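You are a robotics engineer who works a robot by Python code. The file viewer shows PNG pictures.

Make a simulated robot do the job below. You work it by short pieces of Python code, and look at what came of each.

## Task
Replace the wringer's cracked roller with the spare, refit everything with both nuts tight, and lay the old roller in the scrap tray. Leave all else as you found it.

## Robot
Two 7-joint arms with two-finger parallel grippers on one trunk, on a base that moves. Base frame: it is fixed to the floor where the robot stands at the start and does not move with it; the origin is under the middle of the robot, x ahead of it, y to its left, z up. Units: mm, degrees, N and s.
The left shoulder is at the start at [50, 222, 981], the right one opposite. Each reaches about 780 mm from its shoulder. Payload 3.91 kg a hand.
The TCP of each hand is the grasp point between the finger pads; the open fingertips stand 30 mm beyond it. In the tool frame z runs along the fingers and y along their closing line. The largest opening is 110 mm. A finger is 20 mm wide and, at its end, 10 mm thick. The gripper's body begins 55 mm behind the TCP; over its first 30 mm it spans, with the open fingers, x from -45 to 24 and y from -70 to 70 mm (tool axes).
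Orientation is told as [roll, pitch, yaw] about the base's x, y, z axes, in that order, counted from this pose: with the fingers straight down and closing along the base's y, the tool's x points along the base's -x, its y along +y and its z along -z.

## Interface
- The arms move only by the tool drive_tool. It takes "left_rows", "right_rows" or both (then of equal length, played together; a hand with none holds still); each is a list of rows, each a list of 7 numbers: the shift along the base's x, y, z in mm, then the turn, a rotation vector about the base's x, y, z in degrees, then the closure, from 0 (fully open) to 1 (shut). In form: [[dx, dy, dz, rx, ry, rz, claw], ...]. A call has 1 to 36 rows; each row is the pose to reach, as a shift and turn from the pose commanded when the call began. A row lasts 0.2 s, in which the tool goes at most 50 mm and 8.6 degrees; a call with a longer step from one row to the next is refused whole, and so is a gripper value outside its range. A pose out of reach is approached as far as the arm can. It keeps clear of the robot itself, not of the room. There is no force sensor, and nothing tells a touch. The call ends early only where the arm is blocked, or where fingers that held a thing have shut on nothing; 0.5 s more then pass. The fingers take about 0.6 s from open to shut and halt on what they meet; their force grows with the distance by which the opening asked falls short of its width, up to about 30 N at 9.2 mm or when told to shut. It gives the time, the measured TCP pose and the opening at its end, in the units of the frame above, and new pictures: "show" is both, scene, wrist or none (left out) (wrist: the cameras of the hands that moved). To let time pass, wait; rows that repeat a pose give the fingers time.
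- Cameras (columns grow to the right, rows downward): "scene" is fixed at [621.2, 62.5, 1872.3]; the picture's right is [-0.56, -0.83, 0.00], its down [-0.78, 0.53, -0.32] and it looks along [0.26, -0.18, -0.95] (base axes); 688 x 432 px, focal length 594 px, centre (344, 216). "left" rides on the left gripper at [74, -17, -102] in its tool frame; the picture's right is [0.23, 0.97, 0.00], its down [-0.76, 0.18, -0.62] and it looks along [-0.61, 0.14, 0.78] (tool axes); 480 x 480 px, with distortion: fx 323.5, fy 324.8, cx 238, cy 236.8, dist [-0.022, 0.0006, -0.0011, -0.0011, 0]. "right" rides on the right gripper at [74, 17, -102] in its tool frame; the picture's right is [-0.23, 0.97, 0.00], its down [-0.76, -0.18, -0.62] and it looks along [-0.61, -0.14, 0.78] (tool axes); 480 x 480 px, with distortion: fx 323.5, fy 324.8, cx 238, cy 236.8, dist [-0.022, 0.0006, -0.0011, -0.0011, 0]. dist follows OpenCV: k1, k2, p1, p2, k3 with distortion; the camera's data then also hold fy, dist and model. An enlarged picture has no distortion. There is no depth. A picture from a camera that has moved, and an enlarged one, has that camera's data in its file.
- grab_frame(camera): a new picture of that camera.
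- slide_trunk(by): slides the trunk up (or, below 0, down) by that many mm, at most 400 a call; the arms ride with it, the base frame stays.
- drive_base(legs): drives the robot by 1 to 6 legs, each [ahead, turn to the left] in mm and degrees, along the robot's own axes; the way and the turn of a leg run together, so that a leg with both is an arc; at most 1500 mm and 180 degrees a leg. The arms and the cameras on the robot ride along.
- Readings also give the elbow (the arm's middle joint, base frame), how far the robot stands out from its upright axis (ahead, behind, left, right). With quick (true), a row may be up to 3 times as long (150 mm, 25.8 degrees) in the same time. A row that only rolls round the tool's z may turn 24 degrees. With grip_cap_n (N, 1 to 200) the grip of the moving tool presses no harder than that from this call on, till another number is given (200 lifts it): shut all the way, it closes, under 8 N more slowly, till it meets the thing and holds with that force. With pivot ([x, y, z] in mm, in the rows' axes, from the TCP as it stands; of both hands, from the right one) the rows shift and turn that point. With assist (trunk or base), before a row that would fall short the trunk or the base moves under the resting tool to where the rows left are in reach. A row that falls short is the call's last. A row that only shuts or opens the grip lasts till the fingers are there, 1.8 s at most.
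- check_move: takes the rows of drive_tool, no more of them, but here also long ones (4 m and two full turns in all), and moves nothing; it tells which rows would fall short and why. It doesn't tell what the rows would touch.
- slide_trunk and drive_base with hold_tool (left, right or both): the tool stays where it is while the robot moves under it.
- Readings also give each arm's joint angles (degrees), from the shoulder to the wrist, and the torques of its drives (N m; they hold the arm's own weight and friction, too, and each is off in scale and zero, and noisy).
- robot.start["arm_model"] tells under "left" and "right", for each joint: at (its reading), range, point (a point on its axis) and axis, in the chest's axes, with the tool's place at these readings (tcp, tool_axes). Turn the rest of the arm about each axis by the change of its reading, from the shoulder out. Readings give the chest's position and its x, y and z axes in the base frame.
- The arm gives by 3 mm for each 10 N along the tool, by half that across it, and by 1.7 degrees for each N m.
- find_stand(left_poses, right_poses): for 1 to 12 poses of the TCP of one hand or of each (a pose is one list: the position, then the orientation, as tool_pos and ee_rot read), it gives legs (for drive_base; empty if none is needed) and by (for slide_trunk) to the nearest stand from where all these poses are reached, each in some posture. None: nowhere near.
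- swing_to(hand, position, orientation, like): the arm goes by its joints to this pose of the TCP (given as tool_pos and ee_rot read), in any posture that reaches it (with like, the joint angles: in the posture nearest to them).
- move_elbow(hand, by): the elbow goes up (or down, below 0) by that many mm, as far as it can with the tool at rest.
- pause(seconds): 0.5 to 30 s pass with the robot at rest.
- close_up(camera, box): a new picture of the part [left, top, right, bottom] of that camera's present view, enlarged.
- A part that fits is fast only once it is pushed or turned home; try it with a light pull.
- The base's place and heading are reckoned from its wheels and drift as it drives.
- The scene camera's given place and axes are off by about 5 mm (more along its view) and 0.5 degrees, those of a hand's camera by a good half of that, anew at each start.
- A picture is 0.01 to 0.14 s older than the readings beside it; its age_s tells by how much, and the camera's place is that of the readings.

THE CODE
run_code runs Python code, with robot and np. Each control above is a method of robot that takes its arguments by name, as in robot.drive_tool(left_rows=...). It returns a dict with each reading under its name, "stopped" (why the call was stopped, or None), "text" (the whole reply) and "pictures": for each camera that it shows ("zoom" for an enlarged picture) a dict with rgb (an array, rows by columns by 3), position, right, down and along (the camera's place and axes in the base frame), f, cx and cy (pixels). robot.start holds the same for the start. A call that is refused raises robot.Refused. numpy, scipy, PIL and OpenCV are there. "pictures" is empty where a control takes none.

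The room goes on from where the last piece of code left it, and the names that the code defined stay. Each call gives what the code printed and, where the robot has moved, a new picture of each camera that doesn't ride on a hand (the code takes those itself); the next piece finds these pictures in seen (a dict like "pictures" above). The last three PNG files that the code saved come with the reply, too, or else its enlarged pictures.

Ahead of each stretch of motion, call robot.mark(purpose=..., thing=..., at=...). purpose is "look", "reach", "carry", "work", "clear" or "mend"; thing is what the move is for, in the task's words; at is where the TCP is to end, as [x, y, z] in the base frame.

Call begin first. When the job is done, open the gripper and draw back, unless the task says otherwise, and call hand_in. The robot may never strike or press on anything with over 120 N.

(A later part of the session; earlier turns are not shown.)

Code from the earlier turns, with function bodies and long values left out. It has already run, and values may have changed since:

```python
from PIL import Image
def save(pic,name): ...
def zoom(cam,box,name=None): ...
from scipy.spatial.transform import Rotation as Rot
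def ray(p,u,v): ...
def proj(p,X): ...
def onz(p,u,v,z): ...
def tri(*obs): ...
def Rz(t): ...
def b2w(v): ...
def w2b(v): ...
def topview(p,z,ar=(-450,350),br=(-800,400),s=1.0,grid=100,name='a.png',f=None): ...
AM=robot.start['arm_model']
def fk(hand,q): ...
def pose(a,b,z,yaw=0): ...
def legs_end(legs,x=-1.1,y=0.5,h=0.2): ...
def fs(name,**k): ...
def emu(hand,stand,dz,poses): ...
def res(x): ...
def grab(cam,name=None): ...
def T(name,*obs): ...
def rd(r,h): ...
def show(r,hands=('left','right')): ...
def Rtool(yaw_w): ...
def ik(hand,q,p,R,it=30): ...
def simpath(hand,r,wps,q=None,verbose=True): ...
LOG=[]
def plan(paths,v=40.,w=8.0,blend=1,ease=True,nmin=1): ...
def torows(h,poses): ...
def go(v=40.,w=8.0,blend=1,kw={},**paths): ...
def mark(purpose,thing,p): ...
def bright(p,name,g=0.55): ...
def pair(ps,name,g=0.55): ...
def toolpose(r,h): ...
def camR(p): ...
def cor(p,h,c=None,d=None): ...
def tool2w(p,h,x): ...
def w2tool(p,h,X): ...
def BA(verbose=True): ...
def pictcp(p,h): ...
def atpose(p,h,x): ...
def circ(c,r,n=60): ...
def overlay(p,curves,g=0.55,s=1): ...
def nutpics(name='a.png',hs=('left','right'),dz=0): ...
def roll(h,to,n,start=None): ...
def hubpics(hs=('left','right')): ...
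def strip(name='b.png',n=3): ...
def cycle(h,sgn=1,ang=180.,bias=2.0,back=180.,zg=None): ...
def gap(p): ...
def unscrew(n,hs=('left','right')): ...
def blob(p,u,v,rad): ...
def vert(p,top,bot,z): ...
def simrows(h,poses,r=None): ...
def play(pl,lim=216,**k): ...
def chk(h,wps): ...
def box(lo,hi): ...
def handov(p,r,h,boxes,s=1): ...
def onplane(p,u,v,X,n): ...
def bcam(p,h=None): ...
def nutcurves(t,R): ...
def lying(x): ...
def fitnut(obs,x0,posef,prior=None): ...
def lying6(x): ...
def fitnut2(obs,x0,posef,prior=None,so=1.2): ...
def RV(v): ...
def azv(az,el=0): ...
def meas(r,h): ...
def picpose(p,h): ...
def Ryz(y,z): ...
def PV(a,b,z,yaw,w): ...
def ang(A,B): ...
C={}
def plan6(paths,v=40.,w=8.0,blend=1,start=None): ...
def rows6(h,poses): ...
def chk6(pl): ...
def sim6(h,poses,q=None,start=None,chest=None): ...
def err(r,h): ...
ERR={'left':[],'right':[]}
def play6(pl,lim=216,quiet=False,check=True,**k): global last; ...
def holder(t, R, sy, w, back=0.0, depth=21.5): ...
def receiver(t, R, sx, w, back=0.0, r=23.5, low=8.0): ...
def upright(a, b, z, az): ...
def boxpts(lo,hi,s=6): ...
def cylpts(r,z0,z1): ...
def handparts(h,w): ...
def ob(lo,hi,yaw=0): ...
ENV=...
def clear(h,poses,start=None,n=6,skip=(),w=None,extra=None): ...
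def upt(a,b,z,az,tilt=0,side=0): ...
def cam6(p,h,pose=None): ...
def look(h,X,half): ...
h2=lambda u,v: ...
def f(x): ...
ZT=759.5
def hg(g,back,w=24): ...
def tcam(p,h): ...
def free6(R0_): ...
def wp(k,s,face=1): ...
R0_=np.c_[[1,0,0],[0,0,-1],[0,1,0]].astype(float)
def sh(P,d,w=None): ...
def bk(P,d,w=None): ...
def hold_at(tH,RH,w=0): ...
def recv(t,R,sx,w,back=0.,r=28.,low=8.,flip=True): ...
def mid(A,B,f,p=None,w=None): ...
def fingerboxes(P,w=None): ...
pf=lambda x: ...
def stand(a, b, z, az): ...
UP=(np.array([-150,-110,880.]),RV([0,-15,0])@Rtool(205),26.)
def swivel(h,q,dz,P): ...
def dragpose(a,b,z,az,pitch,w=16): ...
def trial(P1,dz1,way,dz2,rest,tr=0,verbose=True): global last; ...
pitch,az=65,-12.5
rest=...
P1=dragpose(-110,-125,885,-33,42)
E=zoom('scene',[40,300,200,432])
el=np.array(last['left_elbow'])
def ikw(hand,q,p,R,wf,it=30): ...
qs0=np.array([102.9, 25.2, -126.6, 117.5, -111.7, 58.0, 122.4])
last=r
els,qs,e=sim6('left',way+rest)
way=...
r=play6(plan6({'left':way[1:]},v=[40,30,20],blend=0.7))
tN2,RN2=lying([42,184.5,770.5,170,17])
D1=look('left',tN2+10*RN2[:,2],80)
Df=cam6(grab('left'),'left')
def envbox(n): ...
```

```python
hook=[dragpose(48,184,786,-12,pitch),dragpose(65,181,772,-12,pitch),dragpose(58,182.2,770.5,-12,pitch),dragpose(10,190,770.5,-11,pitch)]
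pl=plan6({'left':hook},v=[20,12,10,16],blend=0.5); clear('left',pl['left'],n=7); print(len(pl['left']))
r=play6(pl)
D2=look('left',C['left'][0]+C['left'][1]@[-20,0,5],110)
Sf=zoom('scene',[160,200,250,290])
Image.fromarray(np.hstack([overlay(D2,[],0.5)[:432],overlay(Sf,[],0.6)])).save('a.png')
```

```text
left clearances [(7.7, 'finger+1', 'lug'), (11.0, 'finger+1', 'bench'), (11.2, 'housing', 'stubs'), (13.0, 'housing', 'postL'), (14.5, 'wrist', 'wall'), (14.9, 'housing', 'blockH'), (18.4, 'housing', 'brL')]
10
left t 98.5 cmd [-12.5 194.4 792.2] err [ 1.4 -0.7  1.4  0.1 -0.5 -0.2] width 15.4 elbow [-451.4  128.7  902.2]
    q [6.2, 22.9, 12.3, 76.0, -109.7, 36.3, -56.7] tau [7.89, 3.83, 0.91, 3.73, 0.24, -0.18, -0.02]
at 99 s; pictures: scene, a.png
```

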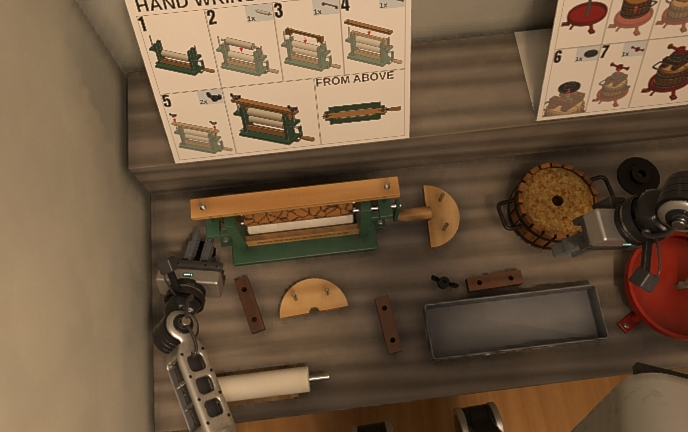

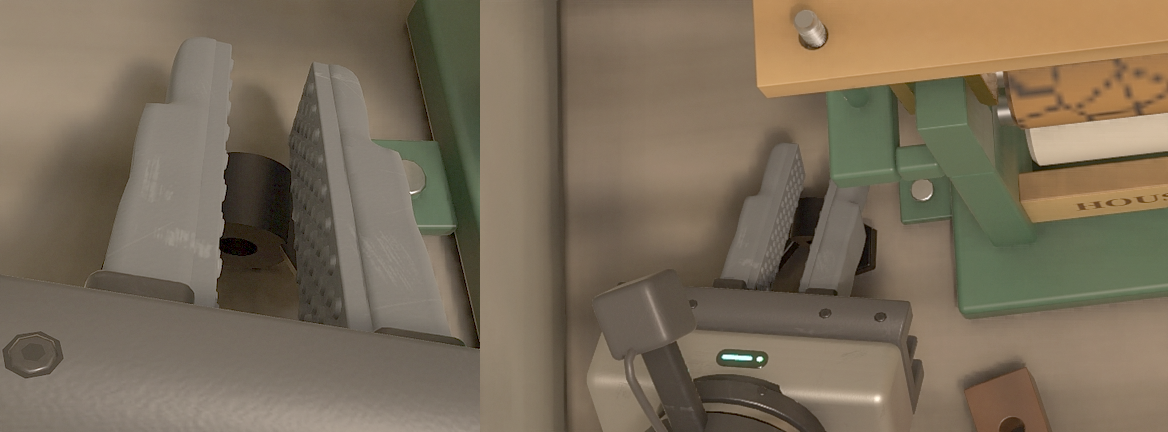

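```python
dr=[dragpose(-25,192,770.5,-3,62),dragpose(-92,180,769,6,52)]
pl=plan6({'left':dr},v=[18,18],blend=0.6); clear('left',pl['left'],n=7); print(len(pl['left']))
els,qs,e=sim6('left',pl['left']); print(els[:,1].max(),qs[-1],e)
r=play6(pl)
D3=look('left',C['left'][0]+C['left'][1]@[-20,0,5],110)
Sf=zoom('scene',[160,230,250,320])
Image.fromarray(np.hstack([overlay(D3,[],0.5)[:432],overlay(Sf,[],0.6)])).save('a.png')
```

```text
left clearances [(8.9, 'finger+1', 'lug'), (9.5, 'finger+1', 'bench'), (14.6, 'housing', 'blockH'), (24.1, 'wrist', 'wall'), (27.8, 'finger+1', 'base'), (34.5, 'wrist', 'spare'), (40.9, 'housing', 'postL')]
7
128.5478639716066 [  -9.5    9.5   21.   106.3 -154.    50.   -17. ] 3.0694195928528933e-06
left t 100.2 cmd [-109.4  178.2  795.3] err [-1.8  1.8 -0.   0.1 -0.3  0.1] width 15.3 elbow [-527.4   60.2  876.5]
    q [-9.6, 8.9, 21.5, 106.3, -153.8, 49.6, -17.9] tau [4.06, 2.38, 0.64, 4.52, 0.13, -0.69, -0.02]
at 100 s; pictures: scene, a.png
```

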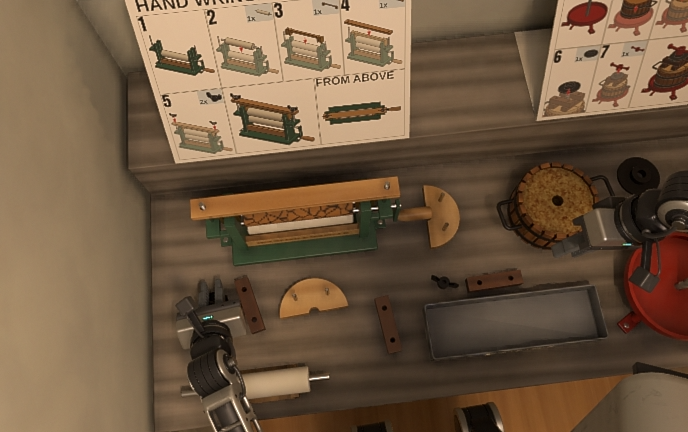

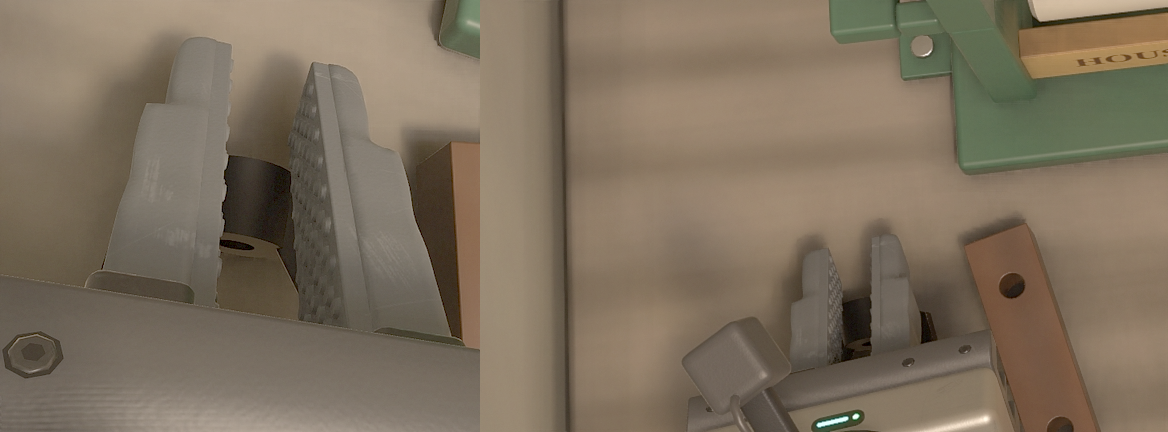

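```python
print(onz(D3,232,245,770.5))
tN2,RN2=lying([-112,178,770.5,185,10])
hov=holder(tN2,RN2,1,30,38,23)
wl=[sh(C['left'],[10,0,18],20),mid(C['left'],hov,0.5,(-118,184,835)),hov]
pl=plan6({'left':wl},v=[15,40,40]); clear('left',pl['left'],n=7); print(len(pl['left']))
els,qs,e=sim6('left',pl['left']); print(np.c_[els,qs][::2],e); print(chk6(pl))
```

```text
[-117.9  178.2  770.5]
left clearances [(12.7, 'wrist', 'wall'), (12.8, 'finger+1', 'bench'), (19.0, 'finger+1', 'blockH'), (34.7, 'finger+1', 'base'), (34.9, 'housing', 'brL'), (44.4, 'bulge', 'spare'), (48.9, 'camera', 'postL')]
16
[[-524.6   62.2  878.7   -8.9    9.1   21.4  106.6 -154.3   50.9  -17.4]
 [-517.    82.3  882.4   -7.4   13.    20.5  107.6 -151.5   55.9  -18.8]
 [-516.8  106.9  889.8   -7.4   18.    19.3  107.3 -146.2   59.3  -23. ]
 [-514.7  130.4  899.    -7.1   23.    18.2  106.6 -140.9   62.8  -27.6]
 [-510.5  151.3  909.1   -6.3   27.5   16.9  105.6 -136.1   66.4  -32.4]
 [-504.4  169.6  919.6   -5.1   31.7   15.3  104.4 -131.8   70.   -37.3]
 [-496.7  185.6  930.4   -3.4   35.5   13.5  102.9 -128.    73.7  -42.2]
 [-487.   198.7  940.8   -1.1   38.8   11.   101.  -125.    77.2  -47.3]
 [-475.5  209.   950.4    1.9   41.5    7.7   98.6 -122.7   80.6  -52.5]
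 [-462.9  216.7  959.3    5.3   43.7    4.    96.  -121.1   83.9  -57.8]
 [-449.9  222.2  967.4    9.2   45.3   -0.1   93.5 -120.1   87.3  -63.1]
 [-436.7  225.6  974.5   13.1   46.4   -4.4   91.  -119.8   90.7  -68.5]
 [-423.6  227.1  980.7   17.2   47.    -8.7   88.6 -120.1   94.   -73.9]
 [-414.3  227.2  984.6   20.    47.2  -11.9   86.9 -120.6   96.4  -77.9]] 1.0740089147636705e-06
every row is in reach
at 100 s; pictures: scene
```

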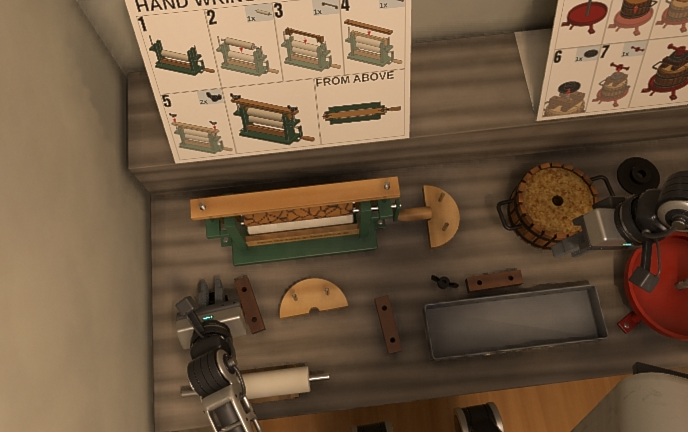

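```python
tN2,RN2=lying([-103,179.5,770.5,185,9])
hov=holder(tN2,RN2,1,30,36,23)
wl=[sh(C['left'],[10,0,18],20),mid(C['left'],hov,0.55,(-114,184,832))]
pl=plan6({'left':wl},v=[15,40],blend=0.7); clear('left',pl['left']+[hov],n=7)
r=play6(pl)
best=None
for d in (-25,-30,-35,-40):
    q,el,mx=swivel('left',last['left_joint angles'],d,C['left']); els,qs,e=sim6('left',[hov],q=q); print(d,el,q,'->',els[-1],qs[-1],e)
Sf=zoom('scene',[185,280,235,320]); pair([Sf],'a.png',0.5)
```

```text
left clearances [(13.9, 'finger+1', 'bench'), (15.1, 'wrist', 'wall'), (19.2, 'finger+1', 'blockH'), (26.5, 'housing', 'brL'), (34.7, 'finger+1', 'base'), (39.1, 'camera', 'postL'), (41.7, 'housing', 'topbar')]
left t 102.7 cmd [-114.  184.  832.] err [ 1.   1.7  0.6  0.1 -0.4  0.3] width 22.4 elbow [-479.6  207.2  947.3]
    q [0.8, 39.6, 9.0, 99.4, -125.1, 78.0, -48.9] tau [7.53, 4.61, 2.76, 4.54, 0.14, -0.74, 0.05]
-25 [-465.9  163.1  916.6] [   3.5   29.8   16.2   99.5 -132.6   86.4  -55.3] -> [-398.6  202.6  965.2] [  21.8   40.2   -6.7   84.4 -129.9  102.4  -83.3] 1.9427759823198013e-06
-30 [-463.1  156.4  913. ] [   4.1   28.2   17.4   99.5 -134.    87.7  -56.4] -> [-397.7  198.6  961.9] [  21.7   39.1   -5.3   84.4 -131.3  103.2  -84.1] 1.8171068838329417e-06
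-35 [-458.6  146.2  908. ] [   5.    25.9   19.2   99.5 -136.    89.5  -58.2] -> [-396.2  192.3  957. ] [  21.5   37.4   -3.3   84.4 -133.4  104.5  -85.3] 1.6475861922701832e-06
-40 [-451.9  132.7  902.4] [   6.2   22.8   21.6   99.5 -138.8   91.8  -60.7] -> [-393.9  183.4  950.8] [  21.4   35.1   -0.6   84.4 -136.4  106.2  -87. ] 1.4453812174101242e-06
at 103 s; pictures: scene, a.png
```

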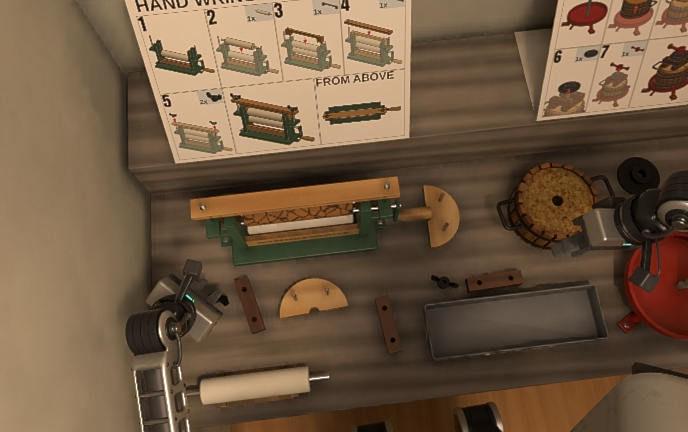

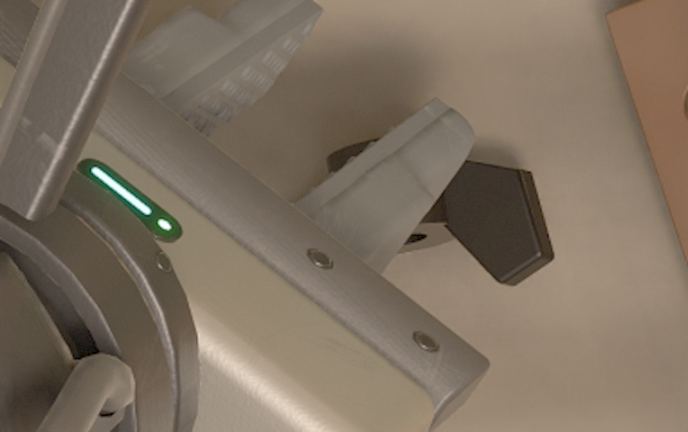

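```python
sf=bcam(Sf); sf['position']=sf['position']+[0.5,0,0]
x,e=fitnut([(sf,wp(2,1),(520,171),.3),(sf,wp(1,1),(543,252),.3),(sf,wp(0,1),(500,281),.3),(sf,(0,0,16),(400,241),1)],[-103,179,770.5,185,17],lying,lambda x:[(x[2]-770.5)*5,(x[4]-17)]); print(x,e)
tN2,RN2=lying([*x[:4],10]); hov=holder(tN2,RN2,1,32,32,23)
r=robot.move_elbow(hand='left',by=-45); last=r; print(r['stopped'],r['left_joint angles'],w2b(r['left_elbow']))
pl=plan6({'left':[hov]},blend=0.7); clear('left',pl['left'],n=7)
r=play6(pl)
tN2,RN2=lying(x)
D4=look('left',tN2+10*RN2[:,2],80)
Image.fromarray(overlay(D4,nutcurves(tN2,RN2),0.5,2)).save('a.png'); Image.fromarray(overlay(D4,[],0.5,2)).save('b.png')
```

```text
[-105.1  177.1  770.5  185.    16.7] [-0.3 -0.8 -0.9  0.9  1.   0.   0.6 -0.5 -0.  -0.3]
None [7.5, 19.9, 24.0, 99.4, -141.4, 93.4, -63.4] [-446.7  120.2  901. ]
left clearances [(14.8, 'wrist', 'wall'), (27.9, 'housing', 'brL'), (31.7, 'finger+1', 'blockH'), (33.9, 'finger+1', 'bench'), (40.4, 'camera', 'postL'), (45.3, 'housing', 'topbar'), (47.1, 'camera', 'rollers')]
left t 105.6 cmd [-114.4  185.9  824.7] err [-0.7  1.   1.2 -0.3 -0.  -0. ] width 31.3 elbow [-401.   204.8  963.6]
    q [21.1, 40.3, -6.3, 84.1, -128.6, 101.6, -83.7] tau [12.28, 4.88, 2.73, 3.53, 0.26, -0.24, 0.0]
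at 106 s; pictures: scene, a.png, b.png
```

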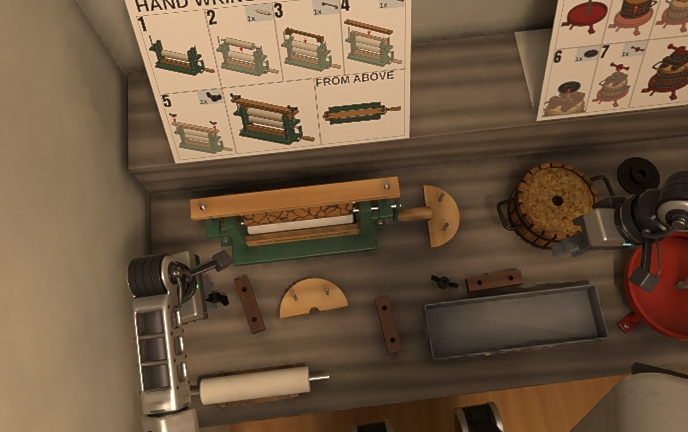

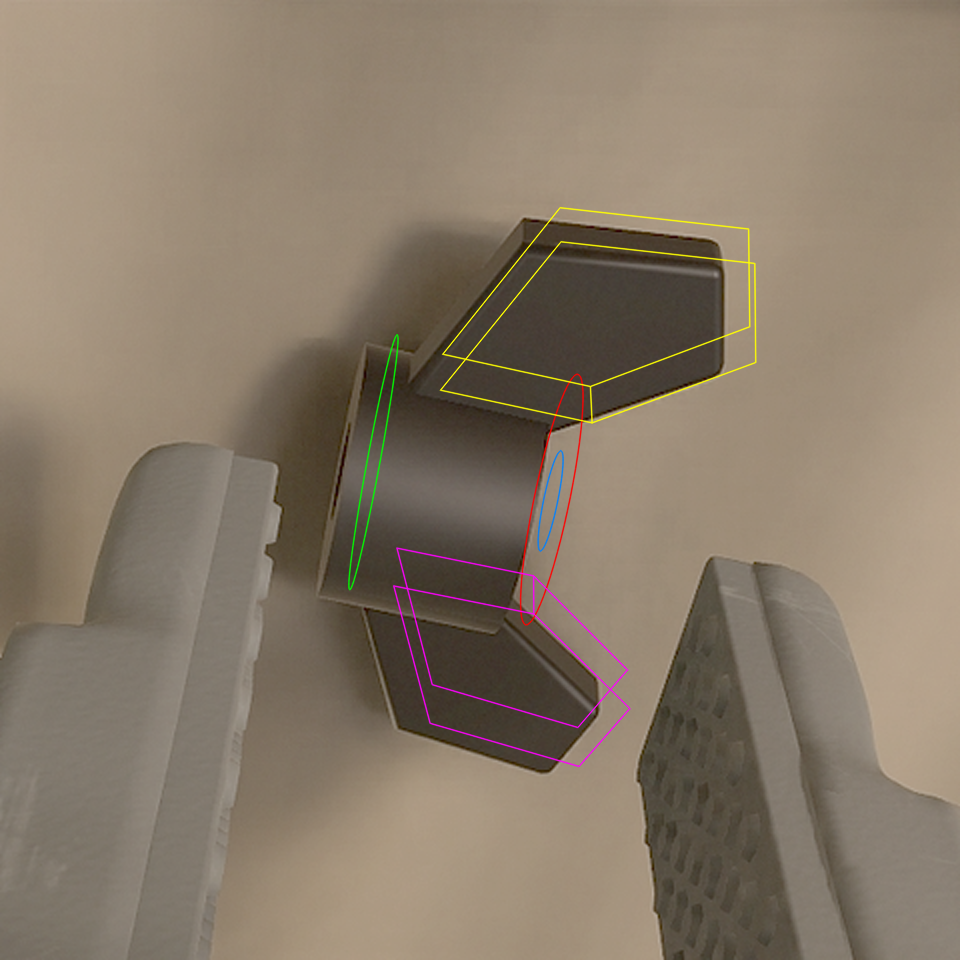

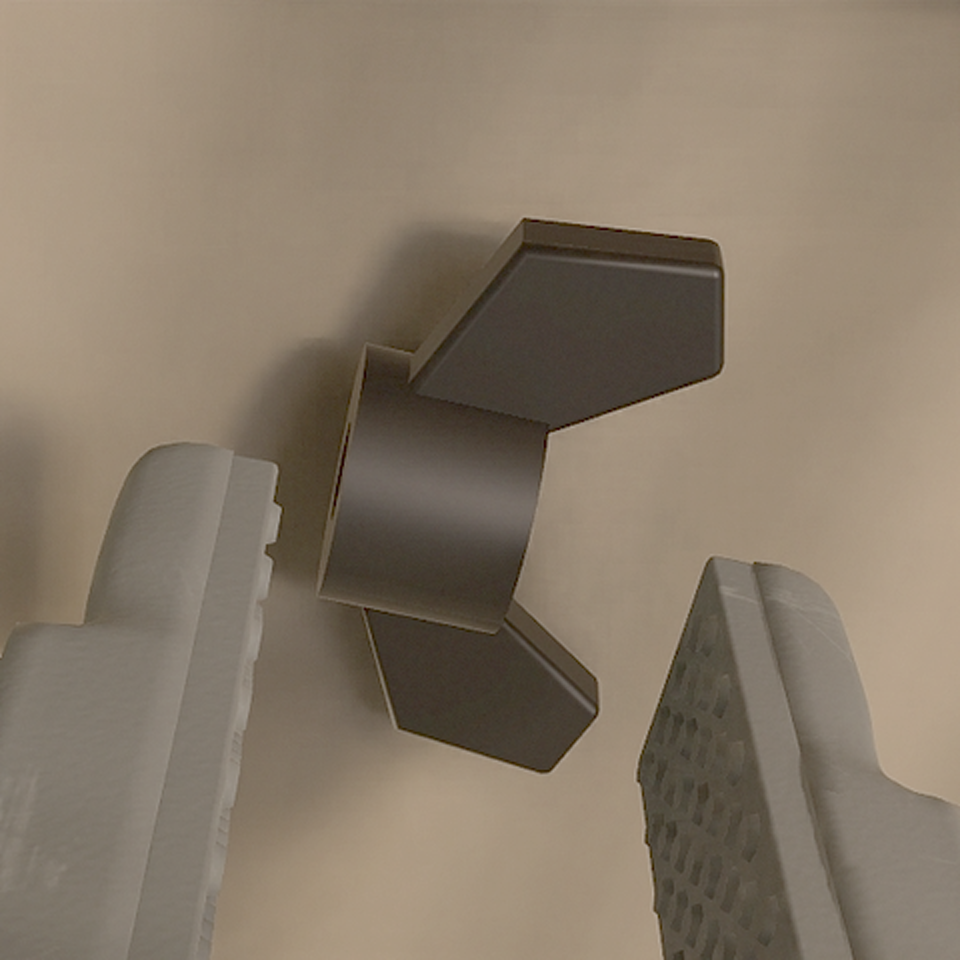

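```python
obs=[(D4,wp(2,1),h2(528,250),.3),(D4,wp(1,1),h2(720,271),.3),(D4,wp(0,1),h2(719,372),.3),(D4,wp(2,-1),h2(399,727),.3),(D4,wp(1,-1),h2(546,771),.3),(D4,wp(0,-1),h2(596,714),.3),(D4,(0,0,0),h2(341,470),.3)]
x,e=fitnut(obs,[-103,179,770.5,185,17],lying,lambda x:[(x[2]-770)/1.0]); print(x,e)
tG,RG=lying([*x[:4],10])
pl={'left':[holder(tG,RG,1,32,b_,23) for b_ in (25,13,3,0)]+[holder(tG,RG,1,0,0,23)]}
r=play6(pl,grip_cap_n=15)
D5=look('left',C['left'][0]+22*C['left'][1][:,2],90)
Image.fromarray(overlay(D5,[],0.5,2)).save('a.png')
```

```text
[-102.7  178.7  769.8  184.4   16.3] [-0.2 -0.2 -0.2  0.5  0.4 -0.3 -0.3 -0.   0.1  0.1  0.2 -0.  -0.   0.
 -0.2]
left t 111.8 cmd [-111.5  182.   792.5] err [-0.6  0.3 -0.1 -0.3 -0.   0.1] width 17.2 elbow [-404.4  197.4  959.7]
    q [20.6, 38.8, -8.9, 79.8, -130.0, 96.6, -85.6] tau [11.79, 4.42, 2.68, 4.06, 0.2, -0.12, 0.01]
at 112 s; pictures: scene, a.png
```

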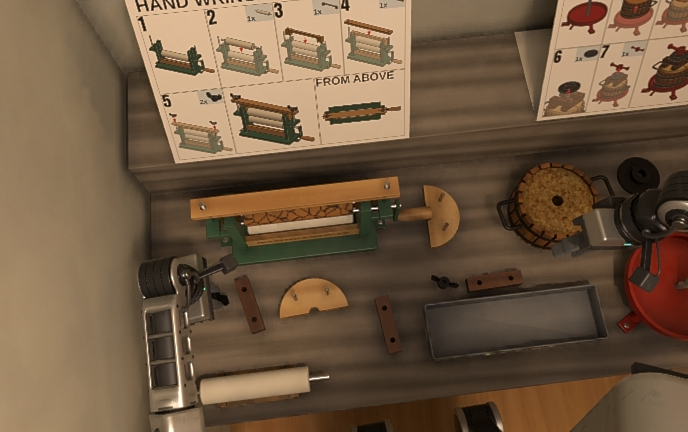

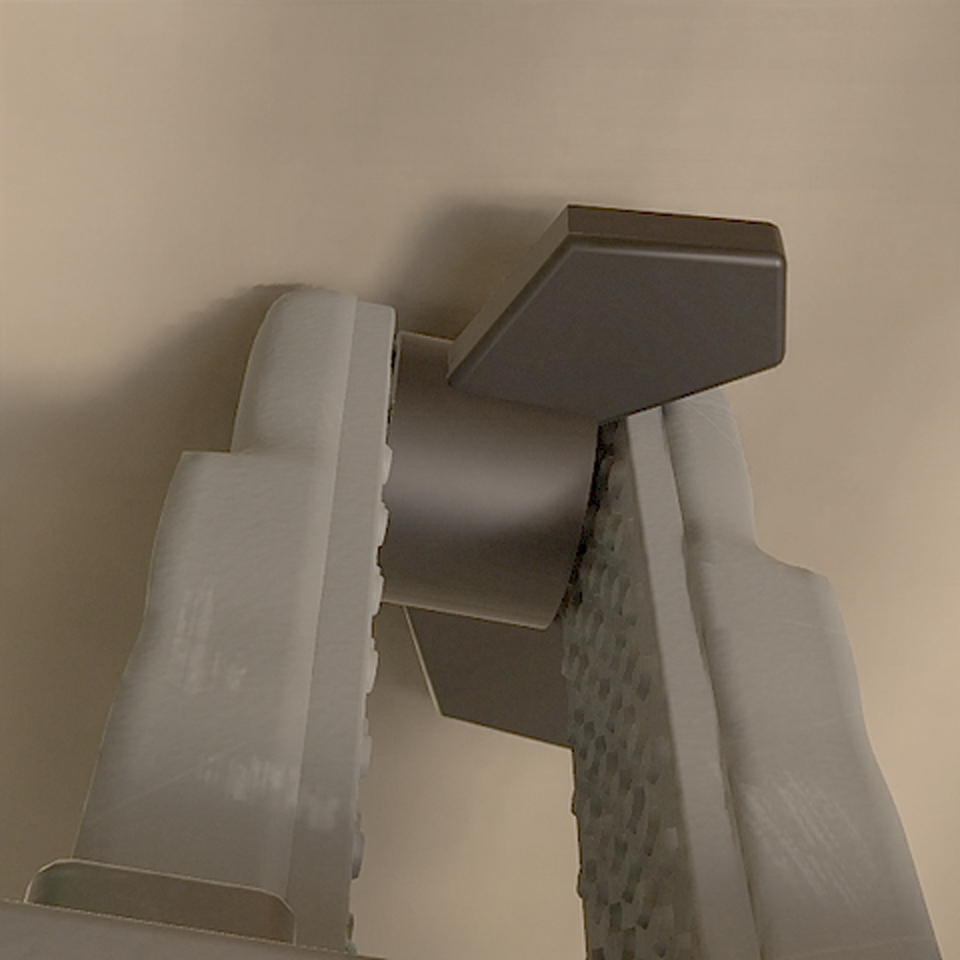

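```python
q=tcam(D5,'left')
obs=[(q,wp(2,1),h2(572,246),.3),(q,wp(1,1),h2(781,262),.3),(q,wp(0,1),h2(781,362),.3),(q,wp(2,-1),h2(442,713),.3)]
x,e=fitnut(obs,[0,-8,23,0,6,0],free6(R0_),lambda x:[x[3]/1,x[5]/1,x[0]/0.5]); print(x,e)
GT,GR=free6(R0_)(x)
for pos in ((-175,-150,890),(-190,-100,890),(-165,-220,895)):
  for az in (-90,-70):
    tH,RH=upt(*pos,az,23); RH=RH@Rz(np.radians(x[4]))
    HL=hold_at(tH,RH)
    wl=[sh(C['left'],[0,-3,35]),mid(C['left'],HL,0.25,(-135,100,875)),HL]
    els,qs,e=sim6('left',wl)
    print(pos,az,'L',qs[-1],els[-1],els[:,1].max().round(),'q6',qs[:,5].min().round(),qs[:,5].max().round(),round(e,4))
    for sx,flip in ((-1,True),(1,False)):
        wr=[recv(tH,RH,sx,24,50,24,flip=flip),recv(tH,RH,sx,24,0,24,flip=flip)]
        el2,qs2,e2=sim6('right',wr)
        print('    R',sx,round(ang(C['right'][1],wr[0][1])),qs2[-1],round(e2,4),chk6({'left':wl+[HL],'right':[C['right']]*2+wr})[:150])
```

```text
[-0.1 -8.9 21.6  0.2  6.4 -0.8] [ 0.1 -0.5 -0.   0.4  0.1  0.  -0.2 -0.   0.2 -0.8 -0.1]
(-175, -150, 890) -90 L [   6.2    5.7   -0.2  108.5 -104.8   99.    22.3] [-445.1   40.9  878.5] 203.0 q6 99.0 115.0 0.0002
    R -1 6 [  83.6   23.8  -97.7  114.6 -101.4   60.2  -92.2] 0.0 every row is in reach
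    R 1 6 [  84.    22.1  -96.4  104.1  -95.2   60.1 -102.5] 0.0 every row is in reach
(-175, -150, 890) -70 L [  -5.3   -8.4    7.6  121.9 -121.7   94.4   24.9] [-502.2  -31.6  875.4] 203.0 q6 94.0 115.0 0.0001
    R -1 26 [  82.8   24.   -95.9  108.2  -89.2   62.7 -122.3] 0.0 every row is in reach
    R 1 26 [  83.    18.6  -94.5   95.8  -84.8   64.4 -130.1] 0.0 every row is in reach
(-190, -100, 890) -90 L [  3.5  11.6   5.5 109.8 -97.7 101.8  20.5] [-460.5   72.5  881.4] 203.0 q6 99.0 115.0 0.0002
    R -1 6 [  83.9   13.7  -98.2  109.9 -103.    60.4  -86. ] 0.0 every row is in reach
    R 1 6 [ 84.2  12.8 -96.9  99.9 -96.9  60.  -96.7] 0.0 every row is in reach
(-190, -100, 890) -70 L [  -6.4   -3.6   15.5  123.  -113.3   98.5   23.8] [-509.9   -4.4  873.1] 203.0 q6 98.0 115.0 0.0001
    R -1 26 [  83.1   14.5  -96.5  104.1  -90.8   62.  -116.4] 0.0 every row is in reach
    R 1 26 [  83.1    9.7  -95.    91.4  -86.    63.5 -125.3] 0.0 every row is in reach
(-165, -220, 895) -90 L [   8.5   -1.9   -7.8  106.8 -113.9   94.8   24.9] [-432.2   -1.   879.6] 203.0 q6 95.0 115.0 0.0002
    R -1 6 [  83.5   38.1  -96.7  120.6  -97.9   60.5 -101.7] 0.0 every row is in reach
    R 1 6 [  84.    35.   -95.4  109.8  -92.1   61.  -110.8] 0.0 every row is in reach
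(-165, -220, 895) -70 L [  -5.   -14.7   -3.1  120.  -132.5   88.5   27. ] [-498.8  -67.1  882.4] 203.0 q6 88.0 115.0 0.0001
    R -1 26 [  82.8   37.3  -94.9  113.7  -86.2   64.5 -130.9] 0.0 every row is in reach
    R 1 26 [  83.1   30.9  -93.7  101.8  -82.5   66.1 -136.9] 0.0 every row is in reach
at 115 s; pictures: scene
```

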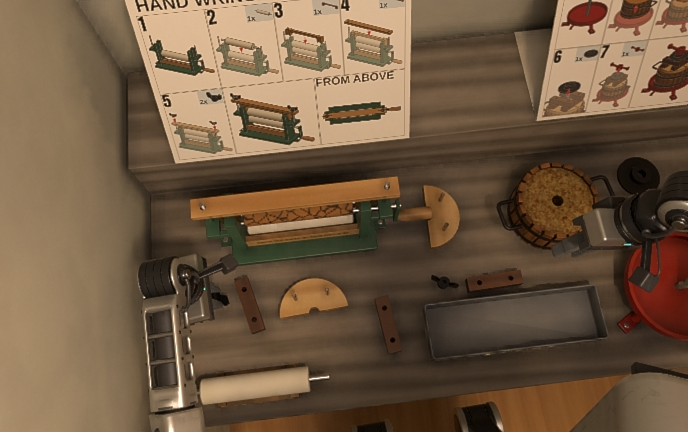

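```python
tH,RH=upt(-180,-130,890,-88,23); RH=RH@Rz(np.radians(6.4)); HL=hold_at(tH,RH)
c=C['left']; vertl=(np.array([-160,85,846.]),RV([0,-8,0])@RV([0,0,8])@c[1],0.)
wl=[sh(c,[-2,-6,34]),vertl,HL,HL]
pre=recv(tH,RH,1,24,110,25,flip=False)
wr=[C['right'],C['right'],pre,recv(tH,RH,1,24,40,25,flip=False)]
pl=plan6({'left':wl,'right':wr},v=[18,35,40,25],blend=0.8); print(len(pl['left']))
AM['left']['range'][5][1]=104.; els,qs,e=sim6('left',pl['left']); AM['left']['range'][5][1]=115.; print('worst case elbow',els[:,1].max())
assert els[:,1].max()<222
load=np.vstack(nutcurves(GT,GR)); clear('left',pl['left'][1:],start=pl['left'][0],w=18,extra=load); clear('right',pl['right'])
mark('mend','the other fallen wing nut',HL[0])
r=play6(pl)
B1=look('right',tH+14*RH[:,2],85); A4=look('left',tH+14*RH[:,2],120)
Image.fromarray(overlay(B1,nutcurves(tH,RH),0.5,2)).save('a.png'); Image.fromarray(overlay(A4,nutcurves(tH,RH)+fingerboxes(C['right']),0.5,2)).save('b.png')
```

```text
22
worst case elbow 200.7609534641694
left clearances [(14.0, 'load', 'bench'), (14.6, 'finger-1', 'pegsM'), (18.4, 'load', 'blockH'), (23.8, 'housing', 'brL'), (34.4, 'wrist', 'wall'), (35.7, 'camera', 'postL')]
right clearances [(73.7, 'finger-1', 'basket'), (96.4, 'finger-1', 'bhandle'), (103.1, 'bulge', 'topbar'), (112.2, 'bulge', 'studR'), (114.7, 'finger-1', 'postR'), (115.7, 'finger-1', 'brR')]
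left t 119.5 cmd [-180.7 -113.6  906.6] err [ 0.6  0.9 -0.1  0.2 -0.2  0.1] width 17.2 elbow [-457.3  112.2  891.6]
    q [4.5, 19.9, -6.5, 110.5, -94.7, 86.4, 24.1] tau [9.11, 1.24, 1.29, 5.18, 0.85, -0.63, 0.0]
right t 119.5 cmd [-154.2 -157.   962.9] err [ 1.1  0.9 -0.5 -0.4 -0.2  0.2] width 23.9 elbow [-194.1 -513.9 1169.7]
    q [89.9, 20.9, -96.1, 104.3, -88.8, 61.5, -104.2] tau [11.1, 0.1, 6.12, -0.07, 0.0, -0.52, -0.02]
at 120 s; pictures: scene, a.png, b.png
```

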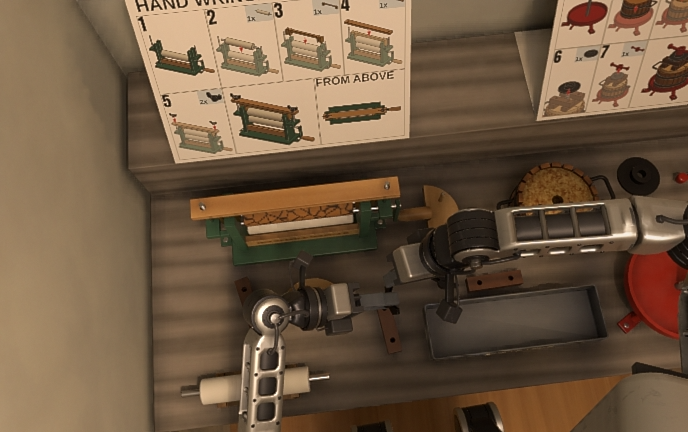

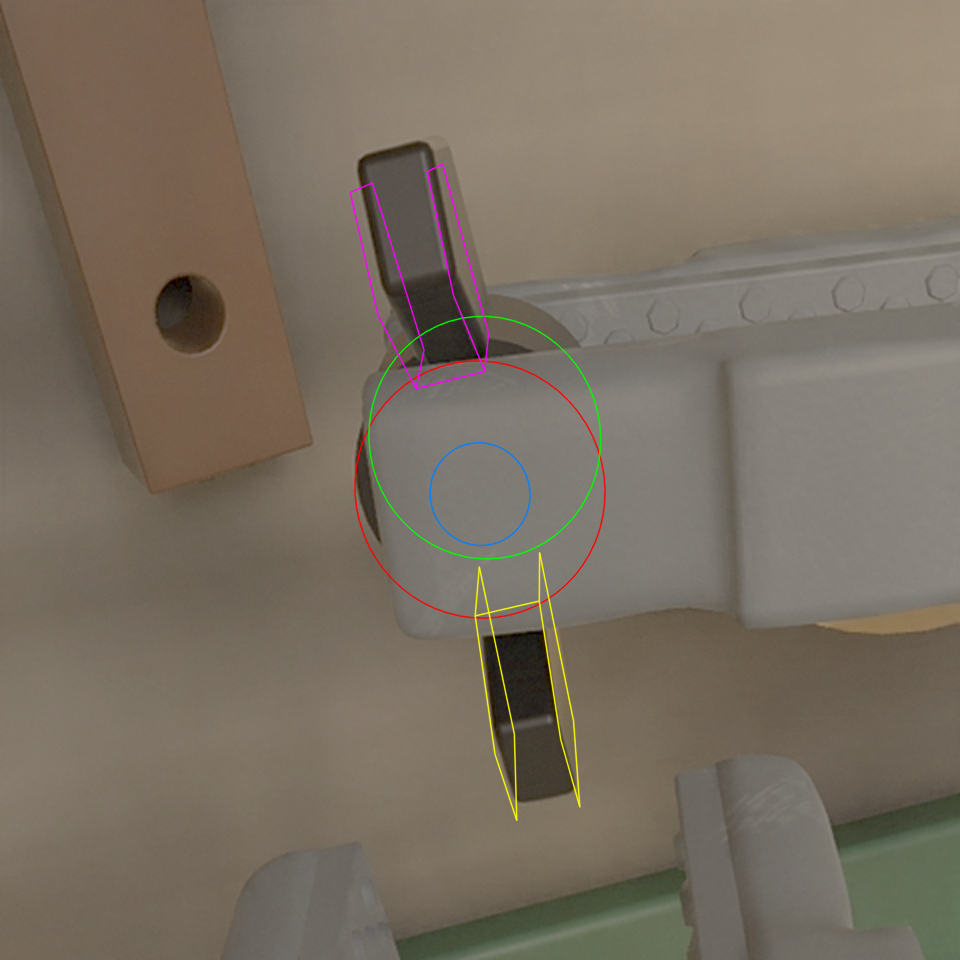

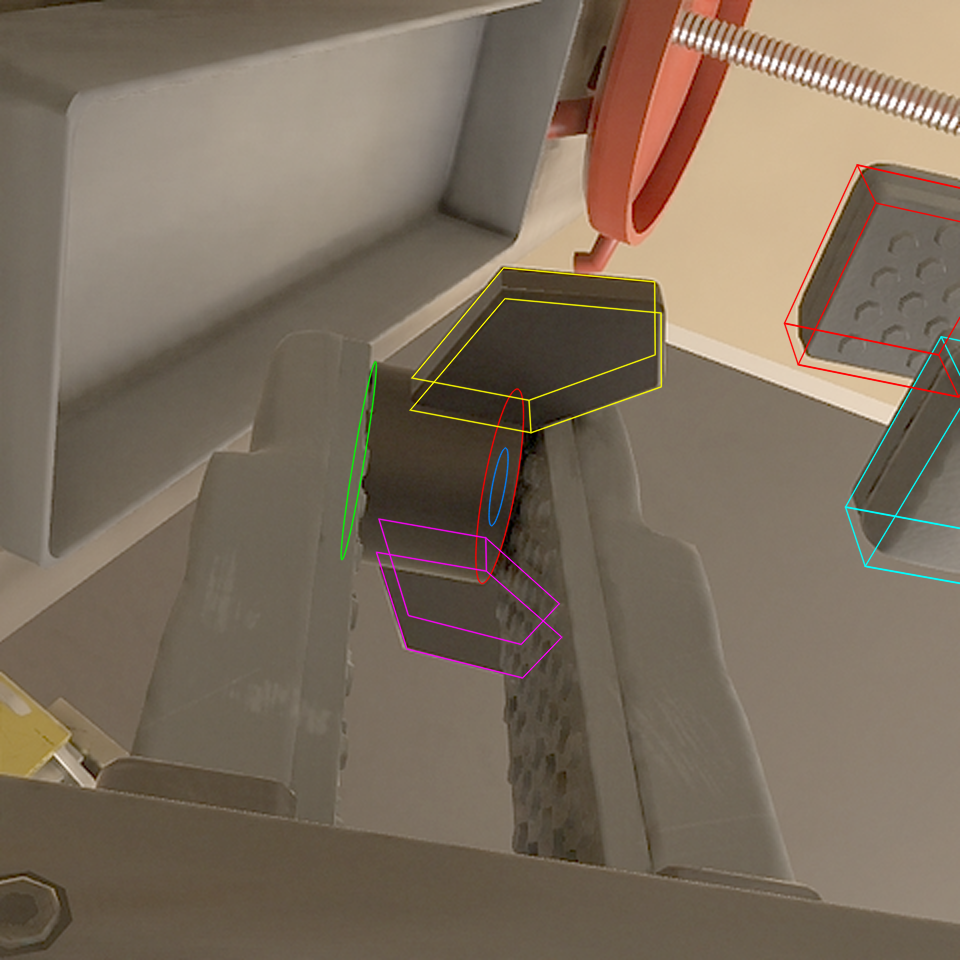

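```python
obs=[(B1,(-26.5,0,26),h2(394,153),.3),(B1,(-18.4,0,28.8),h2(418,278),.3),(B1,(18.4,0,28.8),h2(526,724),.3),(B1,(26.5,0,26),h2(546,797),.3)]
pf=lambda x:(tH+RH@x[:3],RH@RV(x[3:6]))
x,e=fitnut(obs,np.zeros(6),pf,lambda x:[x[2]/1.,x[3]/.3,x[4]/.3]); print(x,e)
tL,RL=pf(x)
rv=lambda w,b_:recv(tL,RL,1,w,b_,26.5,flip=False)
r=play6({'right':[rv(17,32),rv(17,18),rv(17,5),rv(17,0),rv(0,0)]},grip_cap_n=20)
A5=look('left',tH+14*RH[:,2],120); B2=look('right',tL+14*RL[:,2],85)
assert 4<r['right_width']<6.5
c=C['left']
r=play6({'left':[bk(c,0,28),bk(c,8,28),bk(c,28,28),bk(c,45,28)]})
A6=look('left',tH+14*RH[:,2],80); B3=look('right',tL+14*RL[:,2],85)
Image.fromarray(np.vstack([np.hstack([overlay(A5,nutcurves(tH,RH),0.5),overlay(B2,nutcurves(tL,RL),0.5)]),np.hstack([overlay(A6,nutcurves(tH,RH),0.5),overlay(B3,nutcurves(tL,RL),0.5)])])).save('a.png'); print(r['right_width'])
```

```text
[-1.7  0.6 -0.3  0.   0.  -0.7] [-0.3 -0.2  0.3 -0.1  0.1  0.8 -0.  -0.4 -0.3  0.   0. ]
right t 123.7 cmd [-155.  -141.1  925.8] err [-1.  -0.6 -0.4 -0.1 -0.2 -0. ] width 5.2 elbow [-189.5 -494.4 1147.4]
    q [86.0, 17.6, -98.8, 101.5, -93.3, 58.3, -102.1] tau [11.09, 0.21, 6.3, 0.11, 0.06, -0.5, -0.06]
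left t 125.2 cmd [-182.1  -72.2  924.1] err [-1.2  0.2 -0.6  0.2 -0.2  0.2] width 28.2 elbow [-458.   132.9  904.8]
    q [4.3, 24.6, -1.0, 111.0, -88.4, 89.7, 24.1] tau [8.77, 1.7, 1.34, 4.24, 0.8, -0.52, -0.02]
5.2
at 125 s; pictures: scene, a.png
```

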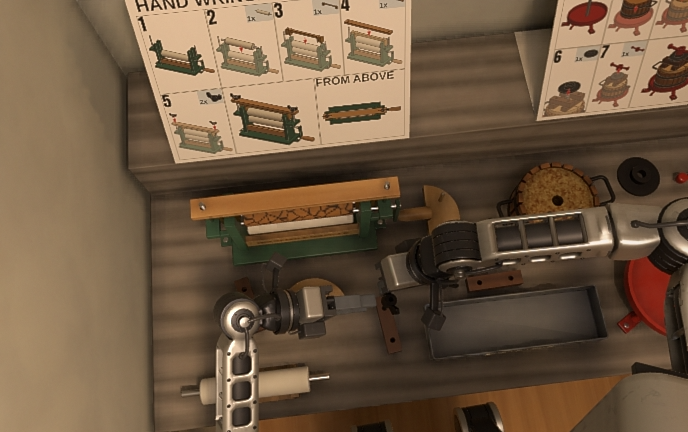

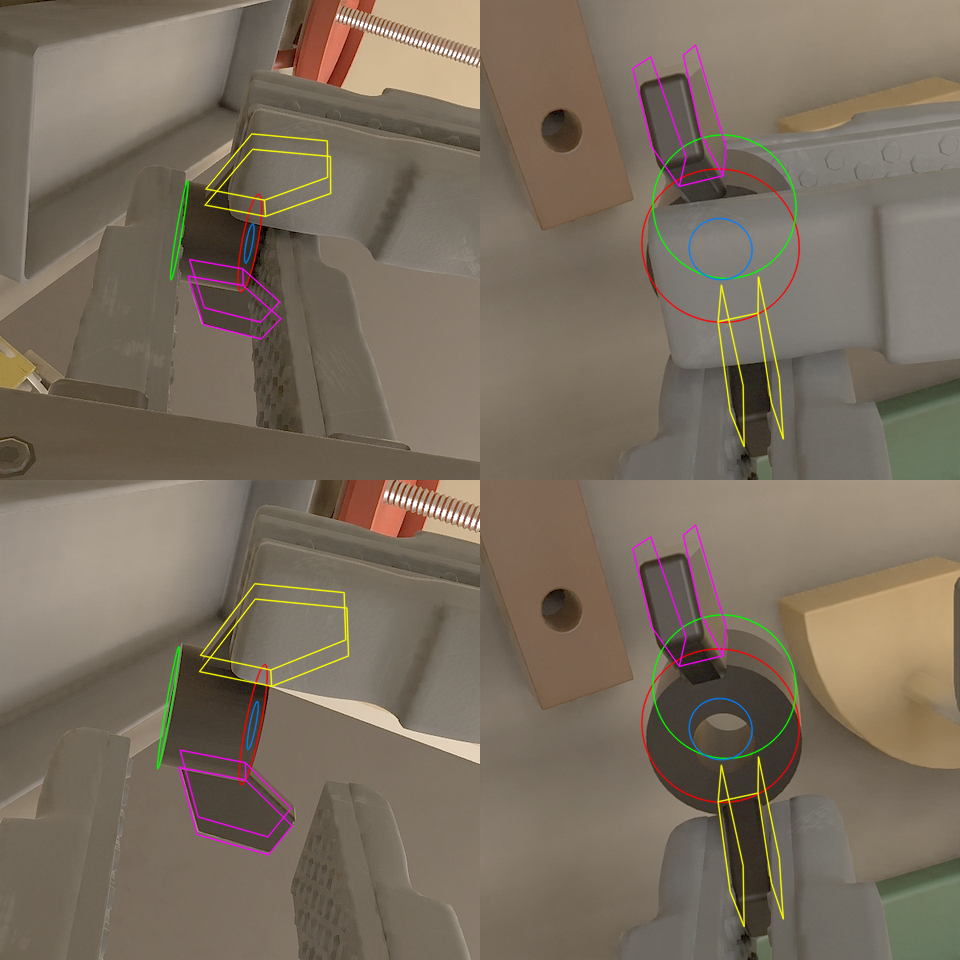

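```python
tS2,RS2=np.array([-215,-78,ZT]),Rz(np.radians(-10))
setp=recv(tS2,RS2,1,0,0,24.3,flip=False)
HB_=PV(1.5,0,1030,89.3,56)
wl=[mid(C['left'],HB_,0.55,(-95,-35,1000),40),HB_,HB_,HB_]
wr=[C['right'],mid(C['right'],bk(setp,50),0.5),bk(setp,50),bk(setp,6)]
pl=plan6({'left':wl,'right':wr},v=[40,40,35,18],blend=0.8); print(len(pl['left']))
AM['left']['range'][5][1]=98.; els,qs,e=sim6('left',pl['left']); AM['left']['range'][5][1]=115.; print('worst case elbow',els[:,1].max(),qs[-1])
clear('left',pl['left']); clear('right',pl['right'],w=6); print(chk6(pl)); els,qs,e=sim6('right',pl['right']); print(qs[-1],els[-1])
```

```text
20
worst case elbow 205.2889585696396 [ 92.1  31.7 -84.   70.9 -90.6  97.4 -53.3]
left clearances [(16.7, 'finger-1', 'topbar'), (27.8, 'finger-1', 'rollers'), (30.9, 'finger-1', 'stubs'), (73.7, 'camera', 'postL'), (80.5, 'finger-1', 'postR'), (82.6, 'housing', 'pegsM')]
right clearances [(14.0, 'finger+1', 'bench'), (14.3, 'finger+1', 'discM'), (24.0, 'finger-1', 'blockK'), (45.9, 'housing', 'pegsM'), (81.8, 'housing', 'spare'), (82.7, 'housing', 'tray')]
every row is in reach
[  77.3  -11.2 -111.5   74.5  -97.6   68.7  -78.7] [-204.8 -349.8 1100.7]
at 125 s; pictures: scene
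```

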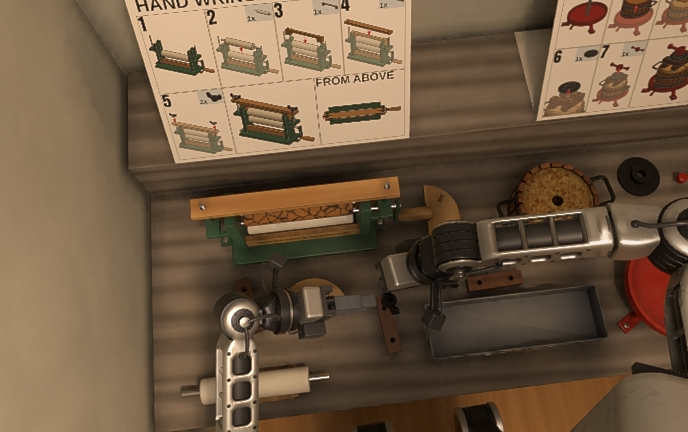

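```python
PARK=PV(-80,-530,1040,-40,36)
pl['right']+=[bk(setp,2.5),bk(setp,0.3),bk(setp,0.3,18)]
pl['left']+=[pl['left'][-1]]*3
mark('mend','the other fallen wing nut',setp[0])
r=play6(pl,lim=222)
B4=look('right',tS2+[0,0,14],90)
mark('clear','the wing nut',PARK[0])
pl=plan6({'right':[bk(setp,45,18),mid(setp,PARK,0.4,(-165,-250,935),25),PARK]},v=[22,42,42]); clear('right',pl['right'])
r=play6(pl,grip_cap_n=200)
T1=cam6(grab('left'),'left')
Image.fromarray(np.hstack([overlay(B4,nutcurves(tS2,RS2),0.5),overlay(T1,[envbox('topbar')],0.7)])).save('a.png')
```

```text
left t 130.1 cmd [   1.5    0.  1030. ] err [-1.9  1.5 -1.3  0.   0.  -0. ] width 54.3 elbow [-237.5  151.4 1155.4]
    q [85.7, 30.9, -72.5, 71.3, -98.7, 103.2, -53.7] tau [18.58, -0.31, 3.97, 0.27, 0.02, -0.09, 0.02]
right t 130.1 cmd [-191.1  -82.2  797.8] err [-1.4  0.3  0.7  0.   0.   0.1] width 17.8 elbow [-207.2 -349.8 1097.6]
    q [76.6, -11.5, -111.8, 73.8, -98.0, 68.5, -78.8] tau [10.94, -1.24, 5.25, 0.47, 0.06, -0.01, -0.07]
right clearances [(12.9, 'finger+1', 'discM'), (14.1, 'finger+1', 'bench'), (18.9, 'finger-1', 'blockK'), (43.3, 'finger+1', 'pegsM'), (57.3, 'finger-1', 'basket'), (57.6, 'finger-1', 'tray')]
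right t 133.9 cmd [ -80. -530. 1040.] err [-0.2 -0.8 -1.3  0.2 -0.1  0. ] width 36.1 elbow [-323.6 -684.5 1211. ]
    q [106.1, 62.5, -100.2, 97.3, -82.0, 93.1, -103.9] tau [9.0, -2.4, 5.62, -0.69, -0.04, -0.07, -0.01]
at 134 s; pictures: scene, a.png
```

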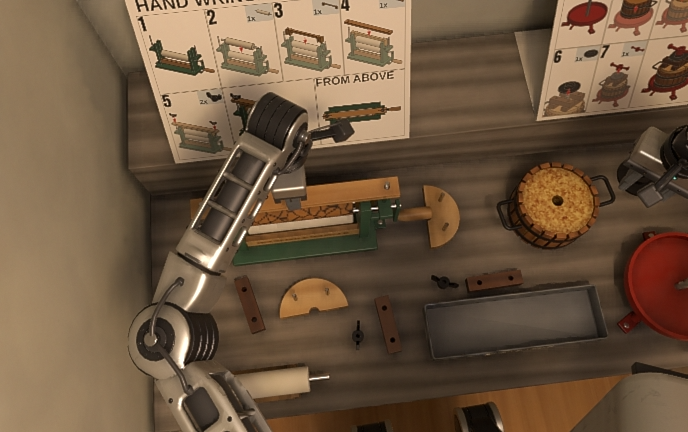

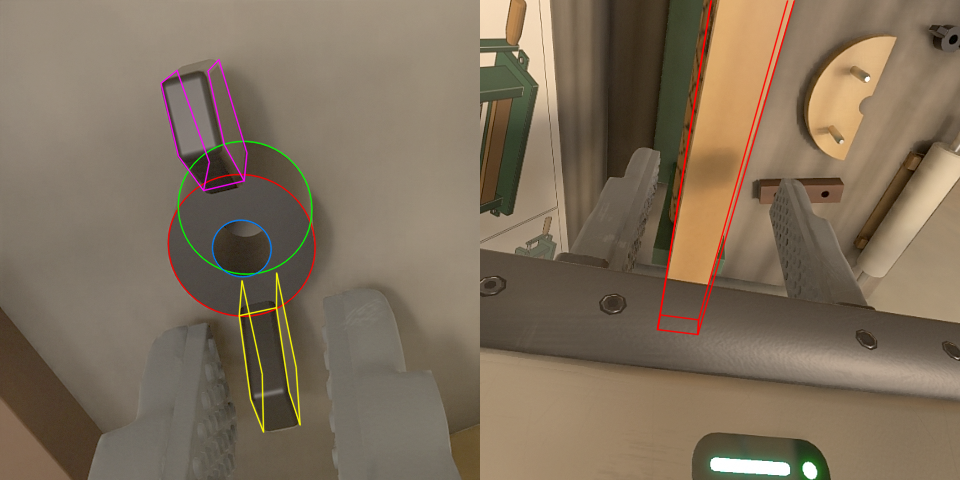

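```python
NUTL_SPOT=(tS2.copy(),RS2.copy())
from scipy.ndimage import map_coordinates
def sample(p,X,ch=None):
    uv=proj(p,X); g=p['rgb'].astype(float); g=g.mean(2) if ch is None else g@np.array(ch,float)
    return map_coordinates(g,[uv[...,1],uv[...,0]],order=1,cval=np.nan)
def edge(p,X0,d,half,sign=0,ch=None,t=None):
    s=np.arange(-half,half,0.1); X=np.array(X0,float)+s[:,None]*np.array(d,float)
    pr=np.mean([sample(p,X+k*np.array(t if t is not None else [0,0,0],float),ch) for k in(-1,-.5,0,.5,1)],0)
    g=np.convolve(np.gradient(pr),np.hanning(11),'same'); g=np.abs(g) if sign==0 else g*sign; g[np.isnan(g)]=0
    return np.array(X0,float)+s[g.argmax()]*np.array(d,float)
print('mean err',np.mean(ERR['left'],0),np.mean(ERR['right'][2:],0))
bs=np.arange(-60,100,12.)
for z in (959,961):
    e1=np.array([edge(T1,[17,b,z],[1,0,0],5,-1,t=[0,2,0])[0] for b in bs]); e2=np.array([edge(T1,[-15,b,z],[1,0,0],5,1,t=[0,2,0])[0] for b in bs])
    pf_=np.polyfit(bs,(e1+e2)/2,1); print(z,'centre',round(pf_[1],2),'yaw',round(-np.degrees(pf_[0]),2),'width',(e1-e2).round(1))
```

```text
mean err [-0.4  0.8  0.   0.  -0.1  0. ] [-0.  -0.4 -0.2 -0.1 -0.   0.1]
959 centre 0.22 yaw -0.78 width [31.9 32.7 32.  31.9 32.  31.9 32.8 33.  31.8 32.1 32.9 32.2 32.  32.1]
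961 centre 0.44 yaw -0.8 width [31.5 32.4 31.6 31.6 31.6 31.6 32.4 32.6 31.5 31.8 32.5 32.4 31.7 31.8]
at 134 s; pictures: none, as the robot has not moved
```

```python
YW=89.2
TOP=PV(0.4,-1.5,978.5,YW,46)
ENV['nutL']=ob((-243,-92,757),(-187,-64,790)); ENV['tray']=ob((-279,-525,757),(-177,-202,801))
mark('reach',"the wringer's top bar",TOP[0])
pl=plan6({'left':[TOP]},v=22,blend=0.6); pl['left']+=[sh(TOP,[0,0,0],0)]
r=play6(pl,grip_cap_n=200)
TG=cam6(grab('left'),'left'); St0=zoom('scene',[355,160,425,210])
mark('carry',"the wringer's top bar",[-309,-176,791])
r=play6({'left':[sh(TOP,[0,0,d],0) for d in (2,7,14,22)]})
TU=cam6(grab('left'),'left'); St1=zoom('scene',[355,160,425,210]); St2=zoom('scene',[170,150,420,270])
pair([St0,St1],'a.png',0.7); pair([TG,TU],'b.png',0.7); pair([St2],'c.png',0.7)
```

```text
left t 136.0 cmd [  0.4  -1.5 978.5] err [-2.   2.   1.1  0.   0.   0.1] width 31.3 elbow [-238.8  159.1 1132.5]
    q [80.7, 31.6, -74.3, 72.5, -101.0, 97.9, -53.5] tau [18.4, 0.03, 3.97, 0.59, 0.01, -0.1, 0.02]
left t 137.2 cmd [   0.4   -1.5 1000.5] err [-0.8  1.4  0.9  0.   0.   0.1] width 31.3 elbow [-235.5  151.4 1145.1]
    q [82.9, 31.2, -73.6, 72.1, -99.9, 100.2, -53.4] tau [19.67, -0.67, 4.36, 0.53, 0.08, -0.01, 0.03]
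at 137 s; pictures: scene, a.png, b.png, c.png
```

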